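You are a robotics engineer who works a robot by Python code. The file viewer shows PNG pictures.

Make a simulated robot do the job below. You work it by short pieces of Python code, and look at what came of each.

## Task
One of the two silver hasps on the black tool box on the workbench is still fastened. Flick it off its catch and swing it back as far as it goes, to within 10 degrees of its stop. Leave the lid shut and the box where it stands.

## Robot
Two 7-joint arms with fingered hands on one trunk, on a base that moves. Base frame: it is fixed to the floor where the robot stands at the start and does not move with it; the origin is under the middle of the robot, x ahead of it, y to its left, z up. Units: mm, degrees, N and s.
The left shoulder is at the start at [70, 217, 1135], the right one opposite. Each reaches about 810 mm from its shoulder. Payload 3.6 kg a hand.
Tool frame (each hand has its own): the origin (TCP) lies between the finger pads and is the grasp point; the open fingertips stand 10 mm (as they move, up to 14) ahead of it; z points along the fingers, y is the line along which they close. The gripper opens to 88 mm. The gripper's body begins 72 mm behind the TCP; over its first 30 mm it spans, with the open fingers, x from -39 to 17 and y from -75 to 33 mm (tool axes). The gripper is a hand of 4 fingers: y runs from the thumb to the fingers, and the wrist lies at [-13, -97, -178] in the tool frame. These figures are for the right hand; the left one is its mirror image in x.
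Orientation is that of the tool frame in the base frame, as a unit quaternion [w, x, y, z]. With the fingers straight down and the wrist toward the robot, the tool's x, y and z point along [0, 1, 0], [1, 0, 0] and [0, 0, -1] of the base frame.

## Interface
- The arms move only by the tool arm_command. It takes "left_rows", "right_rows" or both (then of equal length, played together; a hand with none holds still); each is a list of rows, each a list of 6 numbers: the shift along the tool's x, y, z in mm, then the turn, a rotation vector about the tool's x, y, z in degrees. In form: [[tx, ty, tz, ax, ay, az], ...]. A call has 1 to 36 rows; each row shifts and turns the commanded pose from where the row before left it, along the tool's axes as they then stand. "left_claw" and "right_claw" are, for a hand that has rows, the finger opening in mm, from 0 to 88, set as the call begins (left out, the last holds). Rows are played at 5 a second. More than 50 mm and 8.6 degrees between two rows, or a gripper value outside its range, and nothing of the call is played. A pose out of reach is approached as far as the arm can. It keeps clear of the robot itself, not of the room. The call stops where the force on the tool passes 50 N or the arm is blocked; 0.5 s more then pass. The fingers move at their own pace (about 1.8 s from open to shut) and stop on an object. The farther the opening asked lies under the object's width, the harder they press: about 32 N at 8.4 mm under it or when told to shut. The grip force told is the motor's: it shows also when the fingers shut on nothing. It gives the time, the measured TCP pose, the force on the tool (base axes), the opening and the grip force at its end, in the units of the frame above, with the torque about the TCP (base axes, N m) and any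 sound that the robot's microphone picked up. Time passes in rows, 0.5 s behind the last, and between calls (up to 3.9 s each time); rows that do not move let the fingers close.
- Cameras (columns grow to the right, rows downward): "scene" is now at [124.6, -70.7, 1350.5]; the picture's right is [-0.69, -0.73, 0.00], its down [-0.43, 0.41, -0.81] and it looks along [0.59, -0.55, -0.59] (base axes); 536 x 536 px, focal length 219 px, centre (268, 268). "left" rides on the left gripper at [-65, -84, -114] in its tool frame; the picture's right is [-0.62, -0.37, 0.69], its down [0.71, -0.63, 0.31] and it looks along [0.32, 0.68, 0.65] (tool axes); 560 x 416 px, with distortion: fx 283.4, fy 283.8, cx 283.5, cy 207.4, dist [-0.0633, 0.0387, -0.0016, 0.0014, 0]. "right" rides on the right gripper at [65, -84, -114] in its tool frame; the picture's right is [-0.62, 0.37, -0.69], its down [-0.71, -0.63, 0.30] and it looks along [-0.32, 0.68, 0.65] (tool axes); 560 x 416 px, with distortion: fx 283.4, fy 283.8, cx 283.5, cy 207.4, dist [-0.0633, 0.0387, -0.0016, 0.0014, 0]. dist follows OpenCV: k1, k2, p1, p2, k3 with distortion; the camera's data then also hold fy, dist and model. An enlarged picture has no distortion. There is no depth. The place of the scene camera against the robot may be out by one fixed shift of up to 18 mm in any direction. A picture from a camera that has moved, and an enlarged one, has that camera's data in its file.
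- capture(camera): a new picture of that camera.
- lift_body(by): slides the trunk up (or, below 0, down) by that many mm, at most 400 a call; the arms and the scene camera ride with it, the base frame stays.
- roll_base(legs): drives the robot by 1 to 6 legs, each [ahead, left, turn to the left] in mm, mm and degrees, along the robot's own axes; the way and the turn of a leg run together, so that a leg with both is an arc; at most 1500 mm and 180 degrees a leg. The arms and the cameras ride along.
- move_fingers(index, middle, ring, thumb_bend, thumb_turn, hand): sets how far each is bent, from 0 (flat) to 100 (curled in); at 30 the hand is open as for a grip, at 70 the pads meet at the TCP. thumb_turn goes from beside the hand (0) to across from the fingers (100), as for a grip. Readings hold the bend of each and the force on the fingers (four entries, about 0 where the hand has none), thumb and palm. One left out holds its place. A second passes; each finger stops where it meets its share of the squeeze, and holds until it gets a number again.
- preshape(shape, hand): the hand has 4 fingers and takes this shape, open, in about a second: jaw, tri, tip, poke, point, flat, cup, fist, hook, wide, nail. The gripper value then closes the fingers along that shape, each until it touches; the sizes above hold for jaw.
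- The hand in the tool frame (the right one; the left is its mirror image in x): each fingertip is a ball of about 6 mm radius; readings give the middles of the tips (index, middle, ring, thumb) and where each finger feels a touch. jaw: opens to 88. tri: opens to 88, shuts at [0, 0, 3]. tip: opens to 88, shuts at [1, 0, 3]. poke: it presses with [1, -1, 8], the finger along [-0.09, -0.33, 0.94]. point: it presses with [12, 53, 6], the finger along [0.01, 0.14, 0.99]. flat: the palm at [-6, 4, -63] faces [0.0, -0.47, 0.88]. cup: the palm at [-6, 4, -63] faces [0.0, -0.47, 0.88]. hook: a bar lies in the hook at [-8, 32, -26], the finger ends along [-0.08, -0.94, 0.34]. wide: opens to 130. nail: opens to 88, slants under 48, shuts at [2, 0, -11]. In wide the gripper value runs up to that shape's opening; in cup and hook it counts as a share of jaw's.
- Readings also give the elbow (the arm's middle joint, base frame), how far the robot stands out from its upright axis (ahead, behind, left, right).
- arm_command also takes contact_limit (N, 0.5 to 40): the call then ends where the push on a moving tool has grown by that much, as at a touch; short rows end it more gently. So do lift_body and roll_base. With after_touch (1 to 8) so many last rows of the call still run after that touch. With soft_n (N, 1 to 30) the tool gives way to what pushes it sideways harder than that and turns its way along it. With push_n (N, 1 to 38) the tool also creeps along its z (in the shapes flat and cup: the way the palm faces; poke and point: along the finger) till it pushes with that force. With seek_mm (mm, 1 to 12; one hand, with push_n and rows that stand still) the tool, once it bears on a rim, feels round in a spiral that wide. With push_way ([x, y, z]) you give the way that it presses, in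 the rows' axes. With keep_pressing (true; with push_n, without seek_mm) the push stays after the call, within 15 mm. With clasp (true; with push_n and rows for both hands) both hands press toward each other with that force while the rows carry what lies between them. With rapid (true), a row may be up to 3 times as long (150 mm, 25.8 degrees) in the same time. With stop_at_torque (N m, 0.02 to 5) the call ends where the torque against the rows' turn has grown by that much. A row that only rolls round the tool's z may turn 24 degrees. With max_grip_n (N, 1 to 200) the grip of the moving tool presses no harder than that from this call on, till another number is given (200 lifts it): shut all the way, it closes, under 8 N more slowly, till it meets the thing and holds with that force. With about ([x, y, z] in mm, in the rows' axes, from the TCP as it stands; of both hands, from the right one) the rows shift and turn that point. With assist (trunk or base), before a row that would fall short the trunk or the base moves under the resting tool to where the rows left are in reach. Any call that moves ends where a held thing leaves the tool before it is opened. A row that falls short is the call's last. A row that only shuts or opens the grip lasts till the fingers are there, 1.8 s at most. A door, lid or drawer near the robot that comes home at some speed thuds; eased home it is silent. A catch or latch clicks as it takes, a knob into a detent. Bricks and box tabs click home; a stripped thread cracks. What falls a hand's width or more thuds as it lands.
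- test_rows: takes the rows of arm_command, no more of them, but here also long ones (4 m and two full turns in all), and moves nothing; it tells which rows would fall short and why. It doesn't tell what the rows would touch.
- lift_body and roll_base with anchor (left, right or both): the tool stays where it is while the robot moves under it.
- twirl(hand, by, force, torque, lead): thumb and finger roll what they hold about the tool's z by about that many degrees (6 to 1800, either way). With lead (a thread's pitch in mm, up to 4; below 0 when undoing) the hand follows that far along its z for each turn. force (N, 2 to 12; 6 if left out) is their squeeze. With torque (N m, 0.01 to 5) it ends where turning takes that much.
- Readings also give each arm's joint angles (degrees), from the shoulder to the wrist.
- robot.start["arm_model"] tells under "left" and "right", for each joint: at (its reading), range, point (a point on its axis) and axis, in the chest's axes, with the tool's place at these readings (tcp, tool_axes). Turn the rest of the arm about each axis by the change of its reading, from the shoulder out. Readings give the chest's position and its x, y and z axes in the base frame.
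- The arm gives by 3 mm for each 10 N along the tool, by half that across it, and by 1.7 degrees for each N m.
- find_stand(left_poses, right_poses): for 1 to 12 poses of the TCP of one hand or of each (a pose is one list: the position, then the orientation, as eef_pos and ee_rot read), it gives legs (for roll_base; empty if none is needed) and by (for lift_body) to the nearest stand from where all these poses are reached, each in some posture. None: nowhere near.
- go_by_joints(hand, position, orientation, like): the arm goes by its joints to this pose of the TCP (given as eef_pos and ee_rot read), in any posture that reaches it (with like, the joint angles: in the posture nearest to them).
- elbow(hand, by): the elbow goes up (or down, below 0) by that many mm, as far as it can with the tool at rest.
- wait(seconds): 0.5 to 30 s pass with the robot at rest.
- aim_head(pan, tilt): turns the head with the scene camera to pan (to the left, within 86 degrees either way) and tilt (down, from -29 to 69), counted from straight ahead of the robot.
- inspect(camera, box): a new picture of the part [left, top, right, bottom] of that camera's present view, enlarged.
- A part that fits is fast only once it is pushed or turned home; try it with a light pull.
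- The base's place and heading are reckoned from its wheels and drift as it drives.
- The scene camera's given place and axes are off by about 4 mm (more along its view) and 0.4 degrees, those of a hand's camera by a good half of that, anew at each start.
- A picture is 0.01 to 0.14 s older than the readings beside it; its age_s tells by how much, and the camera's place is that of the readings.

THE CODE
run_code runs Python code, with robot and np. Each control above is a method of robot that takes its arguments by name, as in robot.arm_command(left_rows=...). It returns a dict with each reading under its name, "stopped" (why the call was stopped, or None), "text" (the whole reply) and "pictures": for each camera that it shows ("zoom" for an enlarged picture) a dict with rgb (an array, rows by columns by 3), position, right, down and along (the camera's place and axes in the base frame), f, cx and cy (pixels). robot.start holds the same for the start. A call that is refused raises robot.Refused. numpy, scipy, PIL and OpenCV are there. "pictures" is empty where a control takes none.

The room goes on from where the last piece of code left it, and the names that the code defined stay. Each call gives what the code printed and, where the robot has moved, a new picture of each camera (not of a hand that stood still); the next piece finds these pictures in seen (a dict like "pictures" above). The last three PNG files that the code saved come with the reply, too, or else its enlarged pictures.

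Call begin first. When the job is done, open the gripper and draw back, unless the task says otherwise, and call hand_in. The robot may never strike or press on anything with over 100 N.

Request:
begin()

```text
The code runs in /workdir/runs/start0.
time: 0.0
left_eef_pos: [403.0, -76.2, 1200.6]
left_ee_rot: [0.0, 0.707, 0.707, -0.001]
left_contact_force: [-0.1, 1.3, 0.6]
left_torque: [0.03, 0.03, -0.01]
left_width: 87.5
left_finger_force: 0.0
left_shape: jaw
left_bend: [30.0, 30.0, 30.0, 30.0, 97.0]
left_finger forces: [0.0, 0.0, 0.1, 0.0, 0.0, 0.0]
left_fingertips: [[-4.9, 49.7, 1.3], [9.1, 50.0, 2.1], [22.9, 49.8, -0.1], [-0.2, -49.7, 1.0]]
left_joint angles: [116.6, 10.5, -71.7, 97.6, -98.3, 107.4, -95.7]
left_elbow: [315.2, 239.5, 1266.5]
right_eef_pos: [333.7, -459.3, 1167.8]
right_ee_rot: [0.0, 0.707, 0.707, 0.0]
right_contact_force: [0.2, 0.6, -1.0]
right_torque: [-0.02, 0.0, 0.03]
right_width: 87.6
right_finger_force: 0.1
right_shape: jaw
right_bend: [30.0, 30.0, 30.0, 30.0, 97.0]
right_finger forces: [0.0, 0.0, 0.1, 0.0, 0.0, 0.1]
right_fingertips: [[5.0, 49.3, 2.7], [-8.9, 50.3, 3.0], [-23.0, 49.8, 0.4], [-0.2, -50.1, 0.7]]
right_joint angles: [-1.8, 69.2, 61.3, 115.7, 83.5, -115.2, 8.0]
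right_elbow: [81.3, -485.3, 1058.3]
trunk travel left (down, up): [-625.0, 315.0]
robot x, y, heading: [0.8, 0.1, -0.0]
stands out: [467.0, 322.0, 372.0, 551.0]
chest position: [-1.5, 1.2, 1134.4]
chest axes: [[1.0, 0.0, 0.0], [0.0, 1.0, 0.0], [0.0, 0.0, 1.0]]
head pan, tilt: [-43.5, 36.3]
at 0 s; pictures: scene, right, left
```

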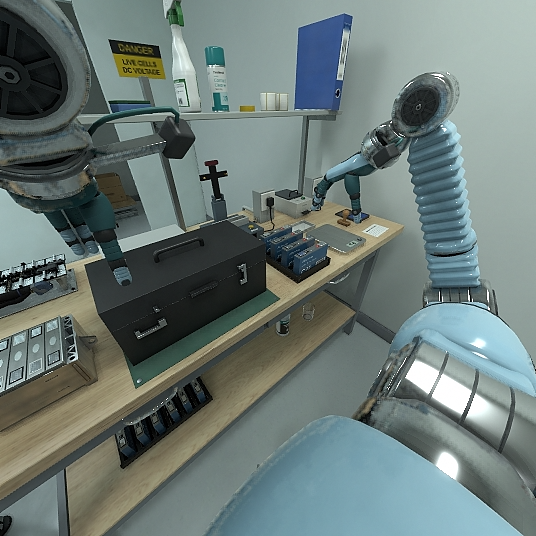

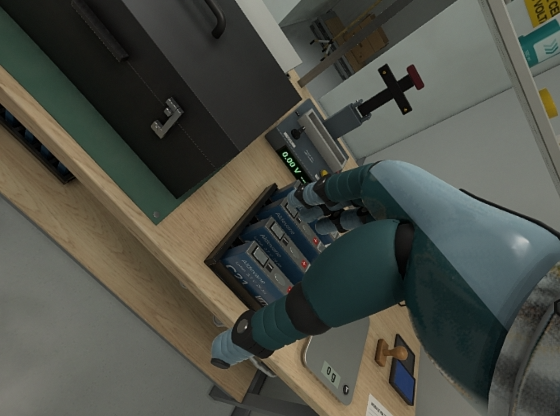

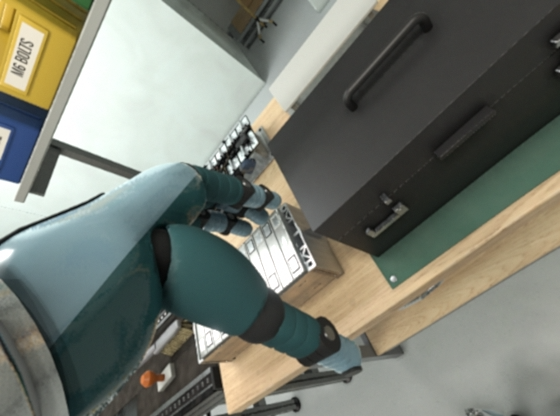

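```python
from PIL import Image
import pickle
def save(p,name):
    Image.fromarray(p['rgb']).save(name)
P0=robot.start['pictures']
for k,p in P0.items():
    print(k,{a:(b if a!='rgb' else b.shape) for a,b in p.items()})
z1=robot.inspect(camera='scene',box=[110,285,190,365])['pictures']['zoom']
z2=robot.inspect(camera='scene',box=[205,235,285,315])['pictures']['zoom']
z3=robot.inspect(camera='right',box=[120,75,220,155])['pictures']['zoom']
z4=robot.inspect(camera='left',box=[340,175,440,255])['pictures']['zoom']
for z in (z1,z2,z3,z4): print({a:(b if a!='rgb' else b.shape) for a,b in z.items()})
im=np.concatenate([z1['rgb'],z2['rgb']],1);Image.fromarray(im).save('a.png')
save(z3,'b.png');save(z4,'c.png')
print(robot.start['arm_model'])
```

```text
scene {'position': array([ 124.6,  -70.7, 1350.5]), 'right': array([-0.6879, -0.7258,  0.    ]), 'down': array([-0.4294,  0.4069, -0.8062]), 'along': array([ 0.5852, -0.5546, -0.5916]), 'f': 219.4, 'cx': 268.0, 'cy': 268.0, 'age_s': 0.127, 'rgb': (536, 536, 3)}
right {'position': array([ 249.5, -396.2, 1279.9]), 'right': array([ 0.3693, -0.6197,  0.6926]), 'down': array([-0.6309, -0.7144, -0.3028]), 'along': array([ 0.6824, -0.3252, -0.6547]), 'f': 283.4, 'cx': 283.5, 'cy': 207.4, 'fy': 283.8, 'dist': array([-0.0633,  0.0387, -0.0016,  0.0014,  0.    ]), 'model': 'radial', 'age_s': 0.115, 'rgb': (416, 560, 3)}
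left {'position': array([ 319.2, -139.9, 1313.4]), 'right': array([-0.3682, -0.621 , -0.6919]), 'down': array([-0.6319,  0.7131, -0.3037]), 'along': array([ 0.6821,  0.3254, -0.655 ]), 'f': 283.4, 'cx': 283.5, 'cy': 207.4, 'fy': 283.8, 'dist': array([-0.0633,  0.0387, -0.0016,  0.0014,  0.    ]), 'model': 'radial', 'age_s': 0.117, 'rgb': (416, 560, 3)}
{'position': array([ 124.6,  -70.7, 1350.5]), 'right': array([-0.6879, -0.7258,  0.    ]), 'down': array([-0.4294,  0.4069, -0.8062]), 'along': array([ 0.5852, -0.5546, -0.5916]), 'f': 1469.7, 'cx': 1058.6, 'cy': -113.9, 'age_s': 0.127, 'rgb': (536, 536, 3)}
{'position': array([ 124.6,  -70.7, 1350.5]), 'right': array([-0.6879, -0.7258,  0.    ]), 'down': array([-0.4294,  0.4069, -0.8062]), 'along': array([ 0.5852, -0.5546, -0.5916]), 'f': 1469.7, 'cx': 422.1, 'cy': 221.1, 'age_s': 0.127, 'rgb': (536, 536, 3)}
{'position': array([ 249.5, -396.2, 1279.9]), 'right': array([ 0.3693, -0.6197,  0.6926]), 'down': array([-0.6309, -0.7144, -0.3028]), 'along': array([ 0.6824, -0.3252, -0.6547]), 'f': 1418.3, 'cx': 859.3, 'cy': 676.6, 'age_s': 0.115, 'rgb': (414, 560, 3)}
{'position': array([ 319.2, -139.9, 1313.4]), 'right': array([-0.3682, -0.621 , -0.6919]), 'down': array([-0.6319,  0.7131, -0.3037]), 'along': array([ 0.6821,  0.3254, -0.655 ]), 'f': 1444.4, 'cx': -269.4, 'cy': 166.4, 'age_s': 0.117, 'rgb': (414, 560, 3)}
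{'left': {'at': [116.58, 10.51, -71.68, 97.64, -98.33, 107.39, -95.73], 'range': [[-66.0, 170.0], [-23.0, 147.0], [-147.0, 147.0], [2.0, 144.0], [-164.0, 164.0], [-115.0, 115.0], [-172.0, 172.0]], 'point': [[70.0, 149.1, 0.0], [70.0, 217.2, 0.0], [143.2, 232.3, 36.6], [314.2, 240.5, 132.4], [329.0, 144.1, 177.2], [306.5, -64.3, 242.3], [339.5, -64.3, 198.3]], 'axis': [[0.0, -1.0, 0.0], [-0.4474, 0.0, 0.8944], [-0.8794, -0.1824, -0.4399], [0.476, -0.309, -0.8234], [0.1028, 0.9494, -0.2968], [0.7952, 0.1008, 0.5979], [-0.601, 0.0002, 0.7993]], 'slides': [False, False, False, False, False, False, False], 'tcp': [403.2, -77.0, 64.4], 'tool_axes': [[-0.0006, 1.0, -0.0007], [1.0, 0.0006, -0.0011], [-0.0011, -0.0007, -1.0]]}, 'right': {'at': [-1.79, 69.21, 61.33, 115.74, 83.55, -115.17, 7.96], 'range': [[-66.0, 170.0], [-23.0, 147.0], [-147.0, 147.0], [2.0, 144.0], [-164.0, 164.0], [-115.0, 115.0], [-172.0, 172.0]], 'point': [[70.0, -149.2, 0.0], [70.0, -217.2, 0.0], [69.1, -294.9, -29.5], [81.7, -485.4, -74.9], [135.3, -501.0, 16.8], [236.2, -473.4, 209.8], [269.3, -473.4, 165.8]], 'axis': [[0.0, -1.0, 0.0], [-0.9995, 0.0, 0.0312], [-0.0111, -0.9349, -0.3548], [-0.863, -0.1703, 0.4757], [0.4598, 0.1255, 0.8791], [0.1111, -0.9903, 0.0833], [0.6019, 0.0004, -0.7986]], 'slides': [False, False, False, False, False, False, False], 'tcp': [333.1, -460.8, 32.0], 'tool_axes': [[-0.0005, 1.0, 0.0001], [1.0, 0.0005, 0.0001], [0.0001, 0.0001, -1.0]]}}
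at 0 s; pictures: a.png, b.png, c.png
```

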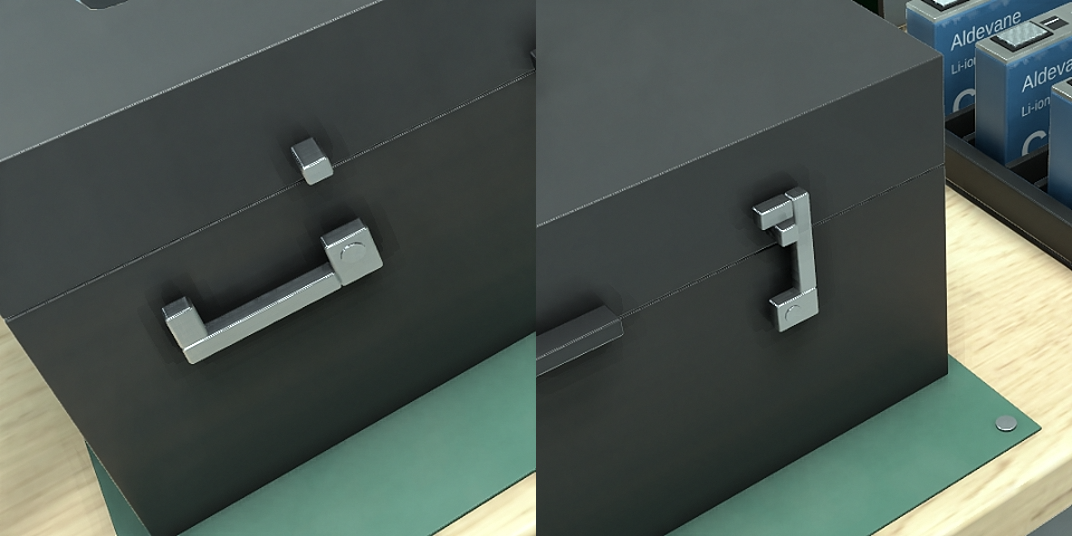

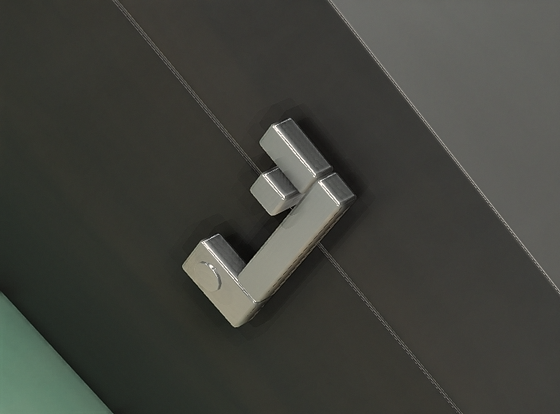

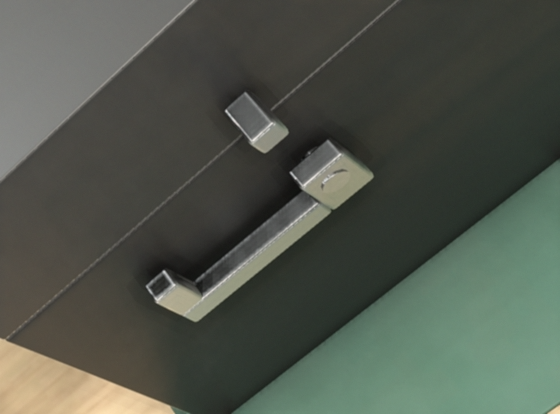

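```python
import cv2
from scipy.spatial.transform import Rotation as Rot
np.set_printoptions(precision=2,suppress=True,linewidth=150)
def ray(p,u,v):
    if 'dist' in p and p.get('dist') is not None:
        K=np.array([[p['f'],0,p['cx']],[0,p.get('fy',p['f']),p['cy']],[0,0,1]])
        x,y=cv2.undistortPoints(np.array([[[u,v]]],float),K,np.array(p['dist']))[0,0]
    else:
        x=(u-p['cx'])/p['f'];y=(v-p['cy'])/p['f']
    d=np.array(p['along'])+x*np.array(p['right'])+y*np.array(p['down'])
    return np.array(p['position'],float),d/np.linalg.norm(d)
def tri(*obs):
    A=np.zeros((3,3));b=np.zeros(3);R=[]
    for p,u,v in obs:
        o,d=ray(p,u,v);M=np.eye(3)-np.outer(d,d);A+=M;b+=M@o;R.append((o,M))
    X=np.linalg.solve(A,b)
    return X,[round(float(np.linalg.norm(M@(X-o))),1) for o,M in R]
def proj(p,X):
    X=np.array(X,float)-p['position']
    c=np.array([X@p['right'],X@p['down'],X@p['along']])
    if 'dist' in p and p.get('dist') is not None:
        K=np.array([[p['f'],0,p['cx']],[0,p.get('fy',p['f']),p['cy']],[0,0,1]])
        return cv2.projectPoints(c[None],np.zeros(3),np.zeros(3),K,np.array(p['dist']))[0][0,0]
    return np.array([p['cx']+p['f']*c[0]/c[2],p['cy']+p['f']*c[1]/c[2]])
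def onplane(p,u,v,n,X0):
    o,d=ray(p,u,v);n=np.array(n,float)
    return o+d*((np.array(X0)-o)@n)/(d@n)
print('R pivot',tri((z2,793-536,314),(z3,209,275)))
print('L pivot',tri((z1,352,252),(z4,335,183)))
print('L catch front',tri((z1,317,172),(z4,270,136)))
print('R hook top corner',tri((z2,808-536,193),(z3,354,196)))
S=P0['scene'];R_=P0['right'];L_=P0['left']
print('box front top right',tri((z2,942-536,57),(R_,221,166)))
print('box front bottom right',tri((z2,948-536,374),(R_,180,198)))
print('box front top left',tri((S,98,314),(L_,313,232)))
print('mat bolt R',tri((z2,1006-536,423),(R_,155,214)))
print('mat bolt L',tri((S,139,381),(L_,394,279)))
for k,p in P0.items():
    Image.fromarray(p['rgb']).resize((p['rgb'].shape[1]*2,p['rgb'].shape[0]*2),Image.LANCZOS).save(k+'.png')
```

```text
R pivot (array([ 499.91, -337.82,  965.35]), [4.0, 4.0])
L pivot (array([ 497.13, -116.61,  987.2 ]), [2.3, 2.3])
L catch front (array([ 495.76, -116.66, 1024.51]), [2.0, 2.0])
R hook top corner (array([ 502.8 , -350.58, 1018.86]), [2.5, 2.5])
box front top right (array([ 482.63, -418.14, 1048.64]), [17.9, 17.9])
box front bottom right (array([ 507.79, -428.89,  873.18]), [1.7, 1.7])
box front top left (array([ 512.43,  -34.7 , 1064.75]), [1.3, 1.3])
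mat bolt R (array([ 455.5 , -418.49,  882.59]), [4.0, 4.0])
mat bolt L (array([475.11, -31.84, 893.03]), [2.0, 2.0])
at 0 s; pictures: scene.png, right.png, left.png
```

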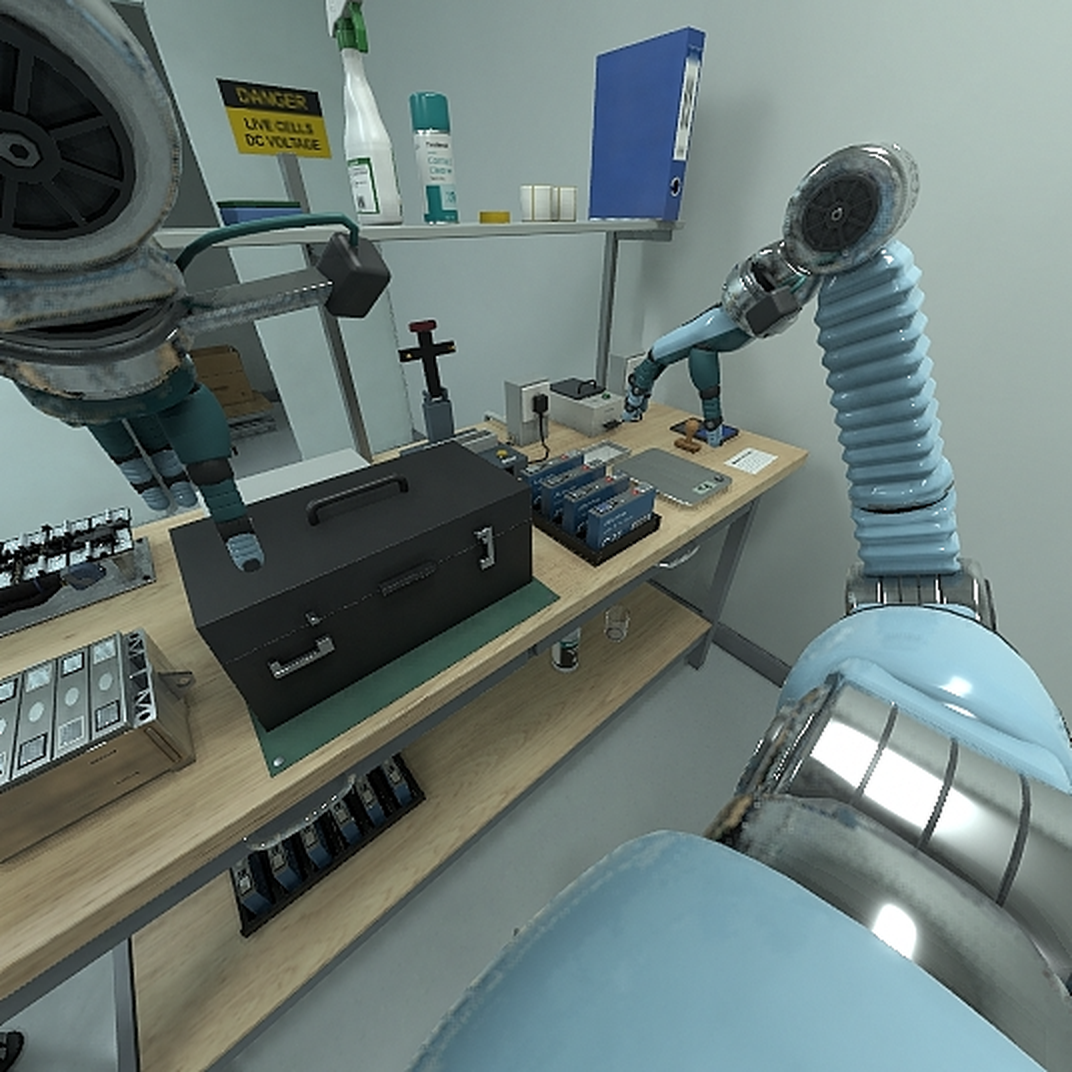

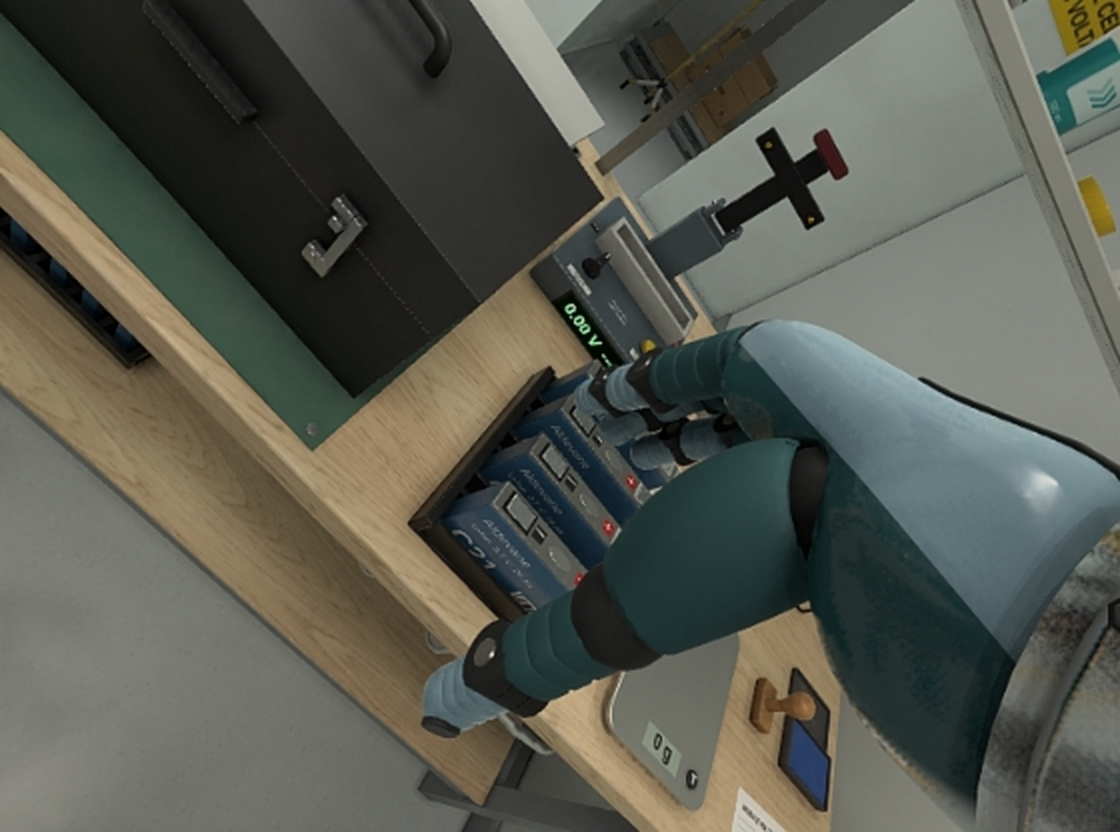

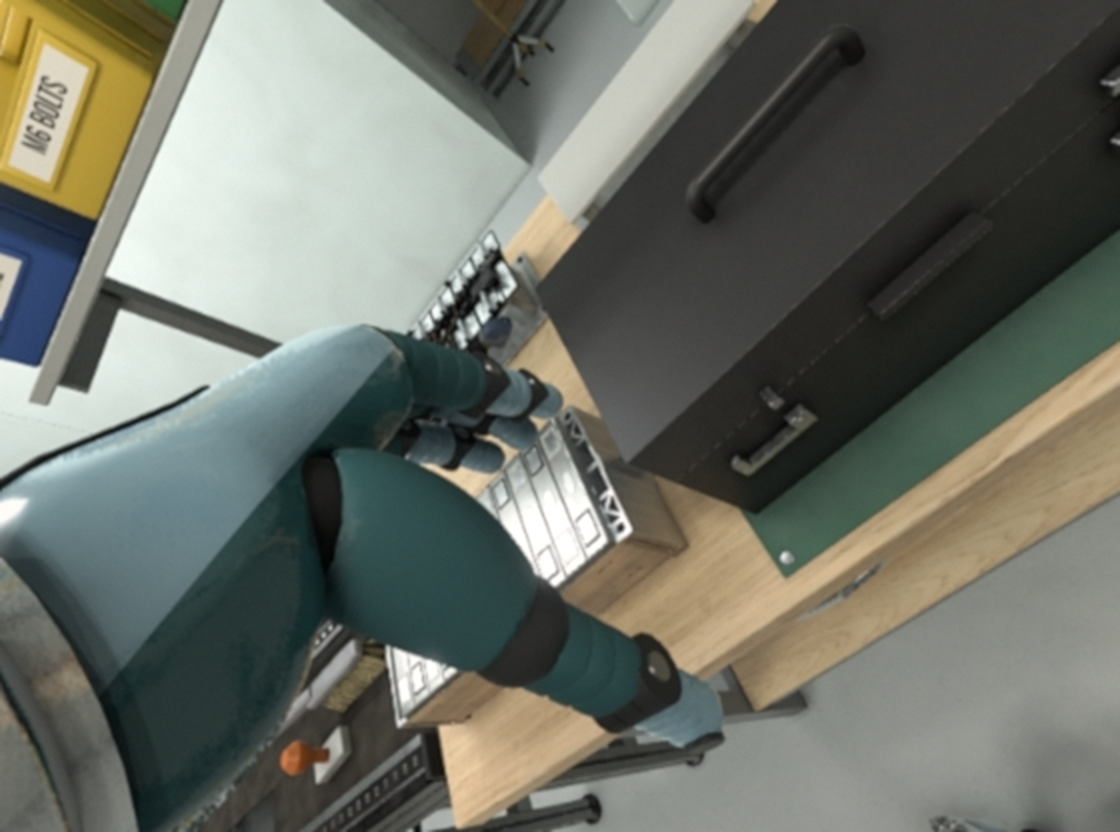

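```python
def q2R(q): return Rot.from_quat([q[1],q[2],q[3],q[0]]).as_matrix()
def R2q(R):
    q=Rot.from_matrix(R).as_quat();return [q[3],q[0],q[1],q[2]]
state={}
def upd(r):
    for k,v in r.items():
        if k not in('pictures','text'): state[k]=v
    return r
def pose(h='right'): return np.array(state[h+'_eef_pos'],float),q2R(state[h+'_ee_rot'])
def Rt(th,yaw=0,roll=0):
    t=np.radians(th)
    R=np.array([[0,1,0],[np.sin(t),0,np.cos(t)],[np.cos(t),0,-np.sin(t)]]).T
    return Rot.from_euler('z',yaw,degrees=True).as_matrix()@Rot.from_euler('x',roll,degrees=True).as_matrix()@R
def rows_through(wps,h='right',step=25,astep=5,start=None):
    p,R=start if start is not None else pose(h)
    rows=[]
    for (p1,R1) in wps:
        p1=np.array(p1,float)
        rv=Rot.from_matrix(R.T@R1).as_rotvec()
        n=max(1,int(np.ceil(np.linalg.norm(p1-p)/step-1e-6)),int(np.ceil(np.degrees(np.linalg.norm(rv))/astep-1e-6)))
        d=(p1-p)/n
        for i in range(n):
            rows.append([float(a) for a in list(R.T@d)+list(np.degrees(rv/n))])
            R=R@Rot.from_rotvec(rv/n).as_matrix()
        p=p1;R=R1
    return rows
def show(r,h='right'):
    print('stopped',r.get('stopped'),'t',r.get('time'))
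    for k in ('eef_pos','ee_rot','contact_force','torque','finger forces','joint angles','elbow'):
        print(' ',k,r.get(h+'_'+k))
r=upd(robot.preshape(shape='point',hand='right'))
print(r['text'])
rows=rows_through([((340,-380,1080),Rt(30))])
print(len(rows))
print(robot.test_rows(right_rows=rows)['text'])
rows=rows_through([((340,-380,1080),Rt(30)),((480,-340,970),Rt(25)),((480,-400,920),Rt(25))])
print(robot.test_rows(right_rows=rows)['text'])
```

```text
time: 1.6
left_eef_pos: [403.0, -76.3, 1200.6]
left_ee_rot: [0.0, 0.707, 0.707, -0.001]
left_contact_force: [-0.7, -0.3, -0.1]
left_torque: [0.01, -0.02, -0.01]
left_width: 87.5
left_finger_force: 0.1
left_shape: jaw
left_bend: [30.0, 30.0, 30.0, 30.0, 97.0]
left_finger forces: [0.0, 0.1, 0.1, 0.0, 0.1, 0.0]
left_fingertips: [[-4.9, 49.7, 1.3], [9.1, 50.0, 2.1], [22.9, 49.8, -0.1], [-0.2, -49.7, 1.0]]
left_joint angles: [116.6, 10.5, -71.7, 97.6, -98.3, 107.4, -95.7]
left_elbow: [315.2, 239.5, 1266.5]
right_eef_pos: [333.6, -459.3, 1167.8]
right_ee_rot: [0.0, 0.707, 0.707, 0.0]
right_contact_force: [0.8, -0.2, -0.1]
right_torque: [0.04, 0.03, 0.01]
right_width: 0.2
right_finger_force: 0.1
right_shape: point
right_bend: [27.0, 96.0, 97.0, 99.0, 60.0]
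right_finger forces: [0.0, 0.0, 0.0, 0.0, 0.0, 0.1]
right_fingertips: [[11.9, 52.6, 1.3], [-7.4, -7.5, -42.5], [-20.8, -9.1, -48.2], [16.8, 27.5, -22.5]]
right_joint angles: [-1.8, 69.2, 61.3, 115.7, 83.5, -115.2, 8.0]
right_elbow: [81.3, -485.3, 1058.3]
trunk travel left (down, up): [-625.0, 315.0]
robot x, y, heading: [0.8, 0.1, -0.0]
stands out: [467.0, 322.0, 372.0, 551.0]
chest position: [-1.5, 1.2, 1134.4]
chest axes: [[1.0, 0.0, 0.0], [0.0, 1.0, 0.0], [0.0, 0.0, 1.0]]
head pan, tilt: [-43.5, 36.3]
12
right hand would fall short: row 7, 8, 9, 10, 11, 12 (row 7: joint 4 at its end (1 is at the shoulder); short by 5.0 mm and 3.0 degrees; the last pose is in reach with the trunk moved by 150.0 mm; with assist the robot looks for a place from which the rows are in reach)
right fingertips at the last pose, as now bent (base frame): [[366.0, -370.0, 1124.0], [299.0, -390.0, 1095.0], [292.0, -403.0, 1096.0], [333.0, -366.0, 1115.0]]
right hand would fall short: row 7, 8, 9, 10, 11, 12, 13, 14, 15, 16, 18 (row 7: joint 4 at its end (1 is at the shoulder); short by 5.0 mm and 3.0 degrees; another posture of the arm reaches the last pose; with assist the robot looks for a place from which the rows are in reach)
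right fingertips at the last pose, as now bent (base frame): [[502.0, -389.0, 966.0], [438.0, -409.0, 931.0], [431.0, -422.0, 932.0], [470.0, -385.0, 954.0]]
at 2 s; pictures: scene, right
```

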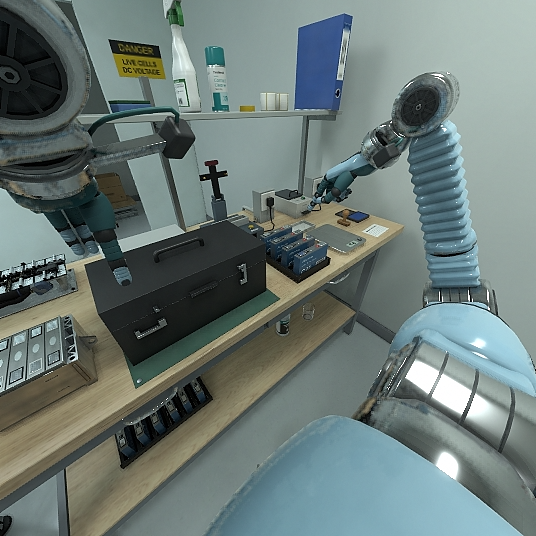

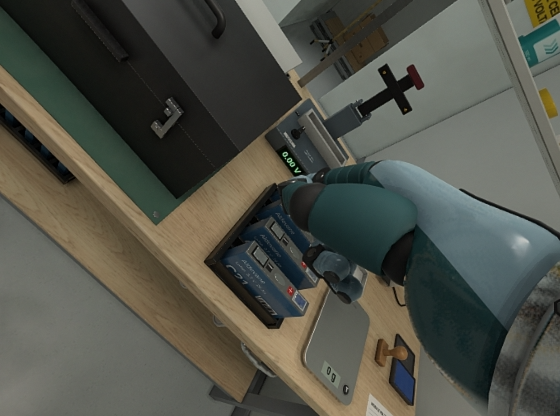

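```python
r=upd(robot.lift_body(by=170));show(r)
print(r['chest position'])
for th in (30,40):
    rows=rows_through([((380,-370,1060),Rt(th)),((460,-340,970),Rt(th)),((480,-400,920),Rt(th))],step=30)
    print(len(rows),robot.test_rows(right_rows=rows)['text'])
```

```text
stopped None t 4.3
  eef_pos [333.7, -460.7, 1336.6]
  ee_rot [0.0, 0.707, 0.707, 0.0]
  contact_force [-0.2, 0.4, -0.2]
  torque [0.02, 0.03, -0.04]
  finger forces [0.1, 0.0, 0.0, 0.0, 0.0, 0.1]
  joint angles [-1.5, 69.3, 61.1, 115.6, 83.6, -115.3, 8.0]
  elbow [81.2, -485.9, 1231.0]
[0.6, 0.4, 1302.9]
20 right hand would fall short: row 6, 7, 8, 9, 10, 11, 12 (row 6: joint 4 at its end (1 is at the shoulder); short by 13.0 mm and 3.0 degrees; another posture of the arm reaches the last pose; with assist the robot looks for a place from which the rows are in reach)
right fingertips at the last pose, as now bent (base frame): [[506.0, -388.0, 962.0], [435.0, -407.0, 939.0], [430.0, -420.0, 940.0], [473.0, -384.0, 954.0]]
18 right hand would fall short: row 6, 7, 8, 9, 10 (row 6: joint 4 at its end (1 is at the shoulder); short by 30.0 mm and 5.0 degrees; another posture of the arm reaches the last pose; with assist the robot looks for a place from which the rows are in reach)
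right fingertips at the last pose, as now bent (base frame): [[512.0, -389.0, 957.0], [439.0, -408.0, 947.0], [433.0, -421.0, 948.0], [479.0, -385.0, 955.0]]
at 4 s; pictures: scene, right, left
```

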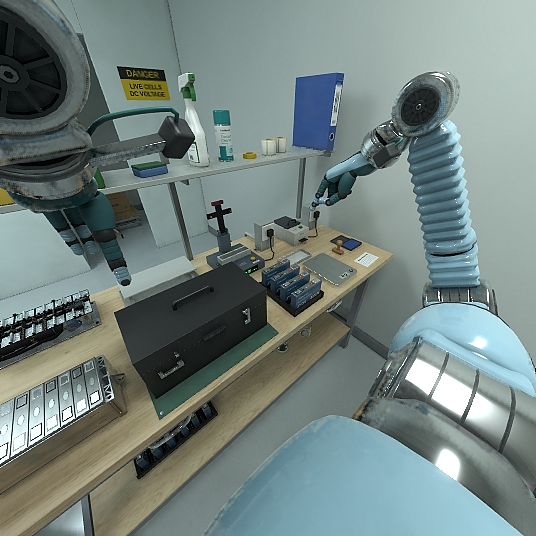

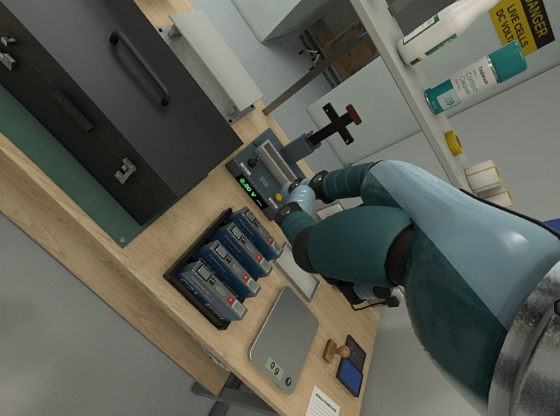

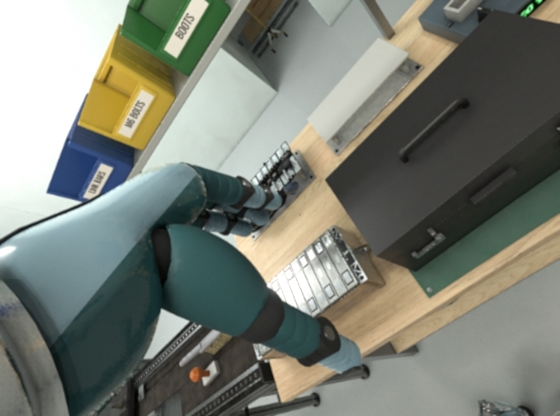

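```python
for wps in ([((450,-480,1230),Rt(60)),((440,-450,1080),Rt(40)),((400,-380,990),Rt(35))],
            [((450,-480,1230),Rt(60)),((440,-450,1080),Rt(40)),((400,-380,990),Rt(35)),((475,-330,970),Rt(35)),((475,-400,920),Rt(35))],):
    rows=rows_through(wps,step=30)
    print(len(rows),robot.test_rows(right_rows=rows)['text'])
```

```text
17 every row is in reach
right fingertips at the last pose, as now bent (base frame): [[429.0, -369.0, 1029.0], [357.0, -388.0, 1013.0], [351.0, -401.0, 1014.0], [396.0, -365.0, 1024.0]]
24 every row is in reach
right fingertips at the last pose, as now bent (base frame): [[504.0, -389.0, 959.0], [432.0, -408.0, 943.0], [426.0, -421.0, 944.0], [471.0, -385.0, 954.0]]
at 4 s; pictures: scene
```

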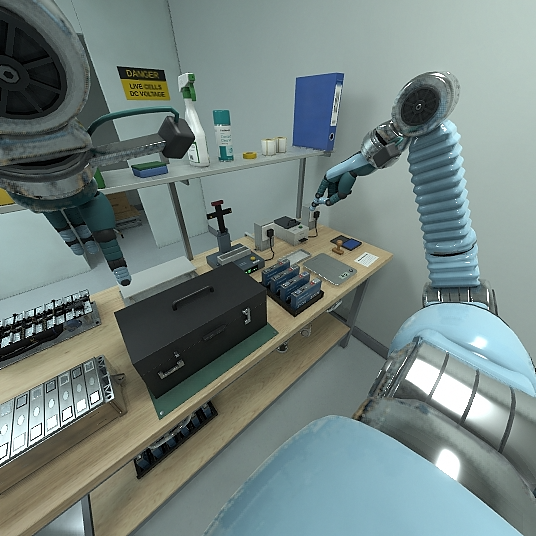

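```python
rows=rows_through([((450,-480,1230),Rt(60)),((430,-450,1080),Rt(40)),((400,-390,990),Rt(35))],step=30)
r=upd(robot.arm_command(right_rows=rows));show(r)
def zoom(cam,X,half=45,ph=None):
    p=robot.capture(camera=cam)['pictures'][cam]
    u,v=proj(p,X)
    H,W=p['rgb'].shape[:2]
    hw=half;hh=half*H/W
    u=min(max(u,hw),W-hw);v=min(max(v,hh),H-hh)
    return robot.inspect(camera=cam,box=[int(u-hw),int(v-hh),int(u+hw),int(v+hh)])['pictures']['zoom']
zA=zoom('right',(500,-340,990),70);save(zA,'a.png')
```

```text
stopped None t 8.2
  eef_pos [397.2, -388.6, 988.6]
  ee_rot [0.327, 0.627, 0.628, 0.326]
  contact_force [0.1, -0.9, -0.2]
  torque [-0.02, 0.03, 0.02]
  finger forces [0.1, 0.1, 0.0, 0.0, 0.1, 0.0]
  joint angles [-35.6, -1.3, 34.6, 116.3, 119.3, -32.0, -101.8]
  elbow [-70.4, -225.6, 1062.9]
at 8 s; pictures: scene, right, a.png
```

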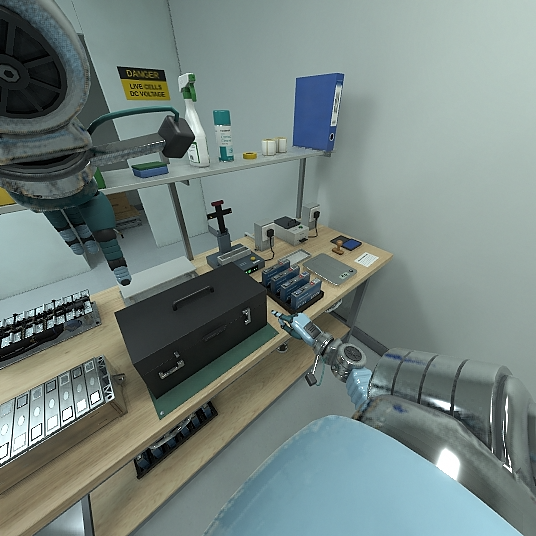

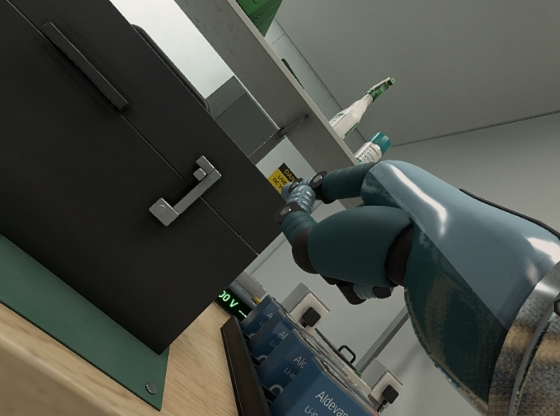

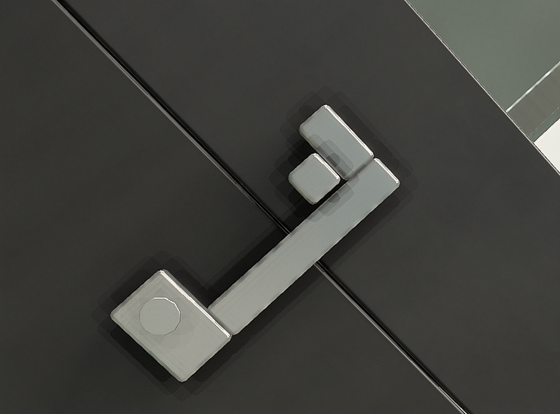

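```python
pA=seen['right']
pairs={'pivot':((160,316),(209,275)),'blkTL':((163,269),(202,241)),'blkBL':((110,316),(182,266)),'blkBR':((183,381),(236,327)),'blkTR':((232,336),(256,303)),
'barTR':((400,184),(341,214)),'toeTL':((327,104),(272,125)),'toeBL':((299,128),(259,141)),'catch':((314,179),(267,193))}
for k,(a,b) in pairs.items(): print(k,tri((zA,*a),(z3,*b)))
rows=rows_through([((420,-300,1000),Rt(35))],step=20)
print(robot.test_rows(right_rows=rows)['text'])
r=upd(robot.arm_command(right_rows=rows));show(r)
zB=zoom('right',(500,-340,990),70);save(zB,'a.png')
```

```text
pivot (array([ 501.1 , -338.59,  957.06]), [1.1, 1.1])
blkTL (array([ 501.52, -332.25,  964.09]), [0.9, 0.9])
blkBL (array([ 502.04, -332.17,  950.33]), [1.1, 1.1])
blkBR (array([ 500.56, -351.34,  950.82]), [1.0, 1.0])
blkTR (array([ 500.35, -351.21,  964.07]), [1.0, 1.0])
barTR (array([ 499.76, -351.82, 1011.02]), [0.2, 0.2])
toeTL (array([ 501.79, -328.99, 1011.48]), [1.0, 1.0])
toeBL (array([ 502.43, -328.81, 1003.83]), [1.1, 1.1])
catch (array([ 497.92, -338.16,  998.57]), [1.2, 1.2])
every row is in reach
right fingertips at the last pose, as now bent (base frame): [[452.0, -290.0, 1041.0], [379.0, -309.0, 1025.0], [374.0, -322.0, 1026.0], [419.0, -286.0, 1036.0]]
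stopped None t 9.9
  eef_pos [422.2, -301.3, 1004.6]
  ee_rot [0.327, 0.627, 0.626, 0.329]
  contact_force [-0.3, -0.4, 0.4]
  torque [0.0, 0.02, 0.02]
  finger forces [0.1, 0.0, 0.0, 0.0, 0.0, 0.1]
  joint angles [-39.7, -1.8, 18.8, 124.9, 119.5, -17.3, -108.9]
  elbow [-84.9, -217.1, 1074.6]
at 10 s; pictures: scene, right, a.png
```

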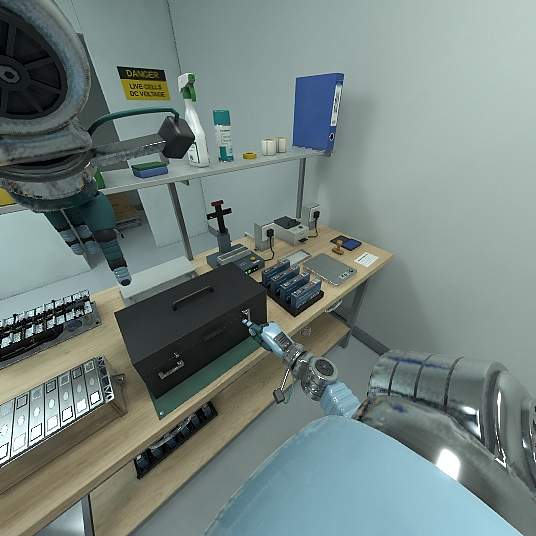

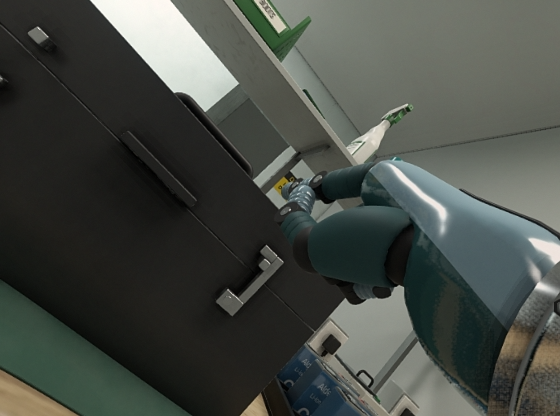

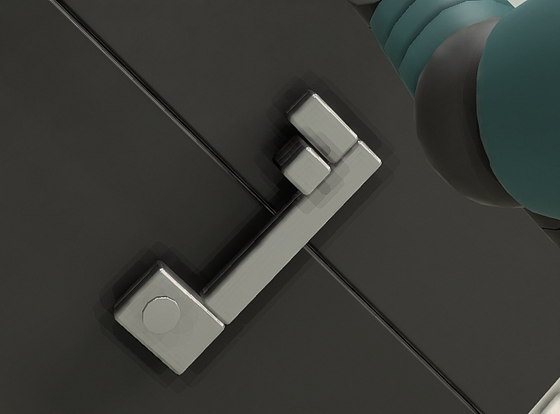

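```python
pB=seen['right']
pb={'pivot':(162,315),'blkTL':(163,266),'blkBL':(116,317),'blkBR':(180,375),'blkTR':(226,324),'barTR':(382,162),'toeTL':(314,93),'toeBL':(290,119),'catch':(307,171)}
for k,(a,b) in pairs.items(): print(k,tri((zA,*a),(zB,*pb[k])),tri((zA,*a),(zB,*pb[k]),(z3,*b)))
print('box bottom right',tri((pA,161,354),(R_,178,198)))
print('box top right',tri((pB,345,297),(R_,240,152)))
print('lip right end',tri((pA,128,108),(pB,196,203)))
print('lip left end',tri((pA,48,23),(pB,125,131)))
# seam line: intersect planes from two views
def lineplane(p,a,b):
    o,d1=ray(p,*a);_,d2=ray(p,*b);n=np.cross(d1,d2);return n/np.linalg.norm(n),o
n3,o3=lineplane(z3,(115,0),(457,413))
for z,a,b in((zA,(55,0),(468,413)),(zB,(52,0),(481,413))):
    print([onplane(z,*q,n3,o3) for q in (a,b)])
```

```text
pivot (array([ 505.54, -339.87,  956.11]), [0.2, 0.2]) (array([ 501.57, -338.41,  956.78]), [1.3, 0.4, 1.0])
blkTL (array([ 508.34, -333.34,  963.14]), [0.1, 0.1]) (array([ 502.43, -331.79,  963.77]), [1.4, 0.9, 0.7])
blkBL (array([ 507.42, -333.42,  949.24]), [0.0, 0.0]) (array([ 502.57, -331.91,  950.14]), [1.4, 0.5, 0.9])
blkBR (array([ 505.67, -352.8 ,  949.49]), [0.3, 0.3]) (array([ 501.32, -351.1 ,  950.29]), [1.3, 0.6, 0.8])
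blkTR (array([ 506.68, -352.84,  963.16]), [0.1, 0.1]) (array([ 501.16, -350.87,  963.79]), [1.4, 0.8, 0.7])
barTR (array([ 505.92, -352.71, 1011.61]), [0.0, 0.0]) (array([ 500.67, -351.3 , 1010.98]), [0.8, 1.2, 0.6])
toeTL (array([ 507.83, -329.98, 1011.66]), [0.2, 0.2]) (array([ 502.56, -328.59, 1011.21]), [1.3, 0.7, 0.7])
toeBL (array([ 507.11, -329.93, 1003.83]), [0.1, 0.1]) (array([ 502.84, -328.59, 1003.68]), [1.3, 0.4, 0.9])
catch (array([ 503.06, -339.63,  998.5 ]), [0.1, 0.1]) (array([ 498.36, -337.94,  998.44]), [1.4, 0.4, 1.1])
box bottom right (array([ 506.18, -428.81,  866.85]), [1.6, 1.6])
box top right (array([ 510.51, -429.27, 1032.97]), [2.3, 2.3])
lip right end (array([ 516.34, -264.6 ,  994.19]), [0.3, 0.3])
lip left end (array([ 517.91, -191.31,  994.53]), [0.0, 0.0])
[array([ 514.99, -280.52,  986.2 ]), array([ 505.33, -401.36,  987.34])]
[array([ 515.14, -276.84,  986.34]), array([ 504.29, -417.02,  987.25])]
at 10 s; pictures: none, as the robot has not moved
```

```python
print('L catch',tri((z4,270,136),(pB,36,35)))
r=upd(robot.elbow(hand='right',by=60));show(r);print(r['chest position'])
r=upd(robot.wait(seconds=1));show(r);print(r['chest position'])
zL=zoom('left',(515,-110,980),45);save(zL,'a.png')
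zS=zoom('scene',(490,-330,1010),45);save(zS,'b.png')
```

```text
L catch (array([ 515.22, -114.77,  997.14]), [2.6, 2.6])
stopped None t 10.9
  eef_pos [420.9, -300.8, 1002.5]
  ee_rot [0.327, 0.627, 0.627, 0.328]
  contact_force [0.5, -0.4, -0.3]
  torque [0.02, -0.01, 0.02]
  finger forces [0.0, 0.0, 0.0, 0.0, 0.1, 0.1]
  joint angles [-41.4, 3.9, 16.6, 124.8, 134.8, -13.2, -121.1]
  elbow [-94.4, -243.5, 1078.9]
[0.2, -0.1, 1305.0]
stopped None t 11.9
  eef_pos [421.2, -301.5, 1001.7]
  ee_rot [0.326, 0.627, 0.627, 0.329]
  contact_force [0.2, -0.2, 0.5]
  torque [0.01, 0.0, 0.02]
  finger forces [0.0, 0.1, 0.0, 0.1, 0.1, 0.1]
  joint angles [-41.4, 3.9, 16.6, 124.8, 134.7, -13.2, -121.0]
  elbow [-94.4, -243.5, 1078.9]
[-0.6, -0.5, 1306.0]
at 12 s; pictures: scene, a.png, b.png
```

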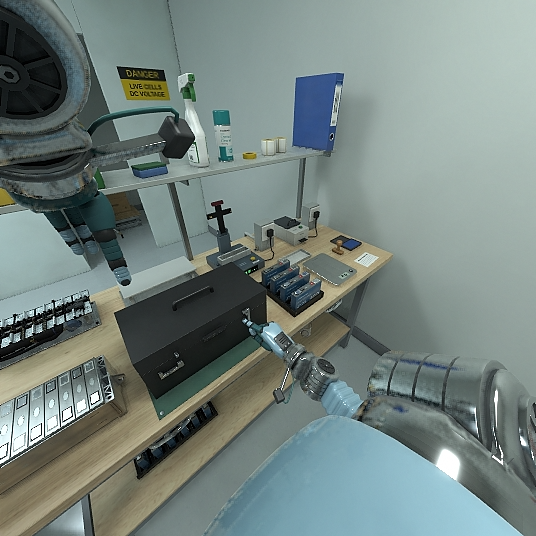

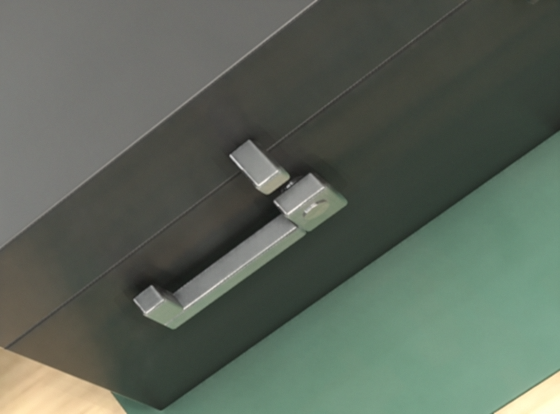

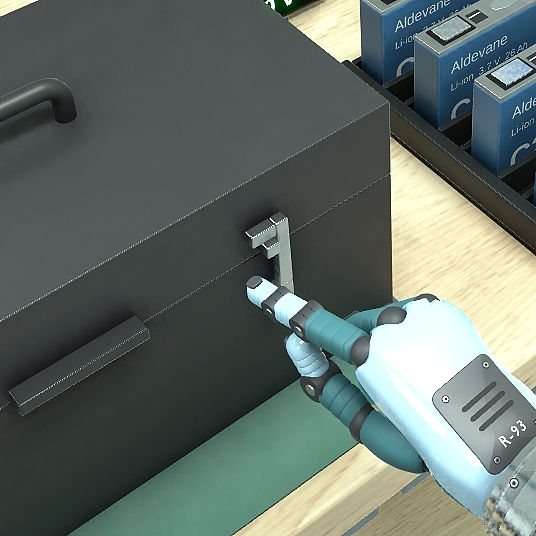

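```python
YAW=-4.3
nin=np.array([np.cos(np.radians(YAW)),np.sin(np.radians(YAW)),0]);eL=np.array([-nin[1],nin[0],0]);eZ=np.array([0,0,1.])
RW=Rt(35,YAW)
def tipT(): return np.array(state['right_fingertips'][0])
TIP=tipT().copy()
def tip():
    p,R=pose();return p+R@tipT()
def tcp_for(X,R=None):
    R=RW if R is None else R
    return np.array(X,float)-R@TIP
PIV=np.array([504.,-339.2,956.5])
def F(d,l,z): return PIV+d*nin+l*eL+z*eZ   # d into the box from the hook's front, l to the left, z up
def toF(X): X=np.array(X)-PIV;return np.array([X@nin,X@eL,X[2]])
rows=rows_through([(tcp_for(F(-20,26,52)),RW)],step=12)
r=upd(robot.arm_command(right_rows=rows+[[0]*6]*2));show(r);print(TIP,tip(),toF(tip()))
zS=zoom('scene',(500,-330,1000),45);save(zS,'a.png')
zC=zoom('right',(500,-330,1000),70);save(zC,'b.png')
print(proj(zC,tip()),proj(zS,tip()),proj(zC,PIV),proj(zS,PIV))
```

```text
stopped None t 13.8
  eef_pos [457.0, -318.9, 970.3]
  ee_rot [0.34, 0.651, 0.603, 0.313]
  contact_force [0.3, -0.3, 0.4]
  torque [-0.01, -0.02, 0.01]
  finger forces [0.0, 0.0, 0.0, 0.0, 0.0, 0.0]
  joint angles [-31.4, -0.2, 17.3, 114.5, 132.2, -13.8, -123.8]
  elbow [-52.8, -225.3, 1056.4]
[ 9.7 49.6  2.3] [ 487.99 -311.49 1009.6 ] [-18.04  26.43  53.1 ]
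[285.91 103.4 ] [253.39 294.15] [131.91 407.87] [282.36 314.51]
at 14 s; pictures: scene, right, a.png, b.png
```

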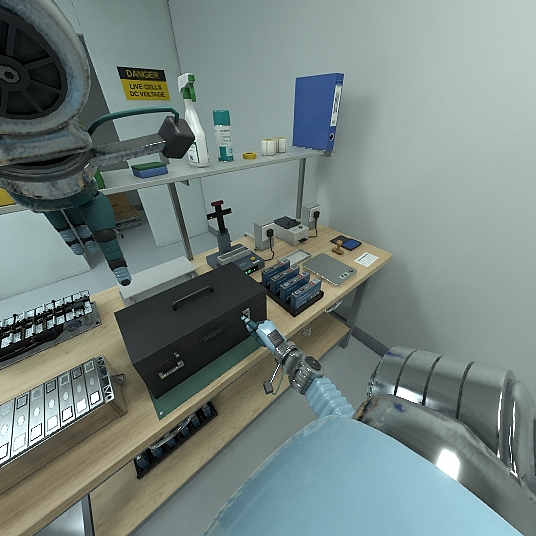

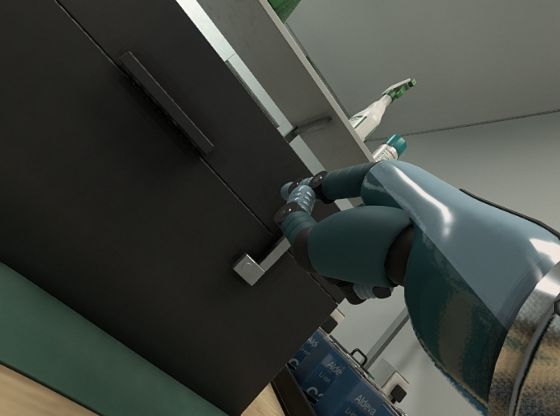

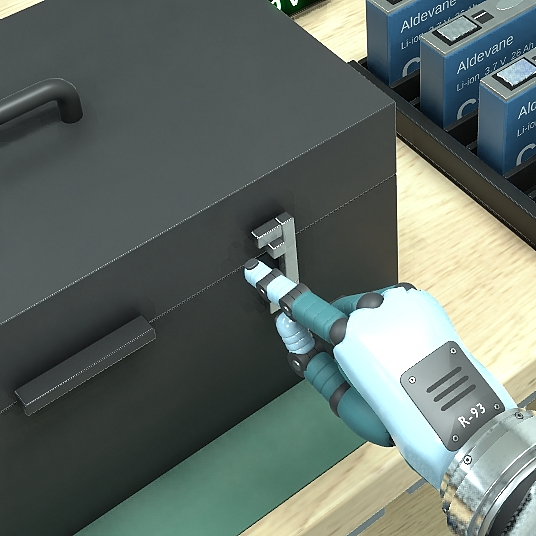

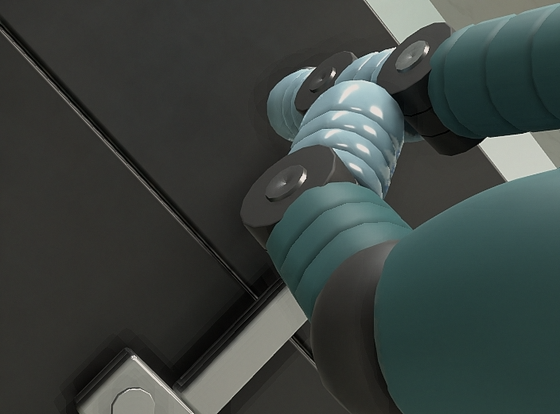

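```python
def rel(vs):
    p,R=pose()
    return [[float(a) for a in R.T@np.array(v,float)]+[0,0,0] for v in vs]
rows=rel([nin*5]*3+[nin*1.0]*20)
r=upd(robot.arm_command(right_rows=rows,contact_limit=2.5));show(r);print(r['text'][:300]);print(state['right_fingertips'],toF(tip()))
zS=zoom('scene',(500,-330,1000),45);save(zS,'a.png')
```

```text
stopped stopped in row 12 (right hand): the force on the tool changed by as much as was asked; the commanded pose now lies on the row's line, as far along as the tool got t 16.7
  eef_pos [476.7, -321.5, 971.0]
  ee_rot [0.34, 0.65, 0.603, 0.314]
  contact_force [0.1, -0.6, -0.2]
  torque [-0.01, -0.01, 0.0]
  finger forces [0.4, 0.0, 0.1, 0.0, 0.0, 0.0]
  joint angles [-27.5, 1.6, 16.5, 111.7, 131.1, -12.2, -122.4]
  elbow [-28.5, -233.4, 1048.4]
time: 16.7
left_eef_pos: [403.2, -76.9, 1368.3]
left_ee_rot: [0.0, 0.707, 0.707, -0.001]
left_contact_force: [-0.4, 0.6, -0.5]
left_torque: [0.06, 0.03, 0.0]
left_width: 87.5
left_finger_force: 0.1
left_shape: jaw
left_bend: [30.0, 30.0, 30.0, 30.0, 97.0]
left_finger forces: [0.0, 0.0, 0.1, 0.0, 0.0
[[10.7, 50.5, 1.8], [-8.0, -5.8, -47.6], [-20.6, -7.6, -53.8], [15.1, 25.8, -21.4]] [ 1.81 26.35 54.88]
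at 17 s; pictures: scene, right, a.png
```

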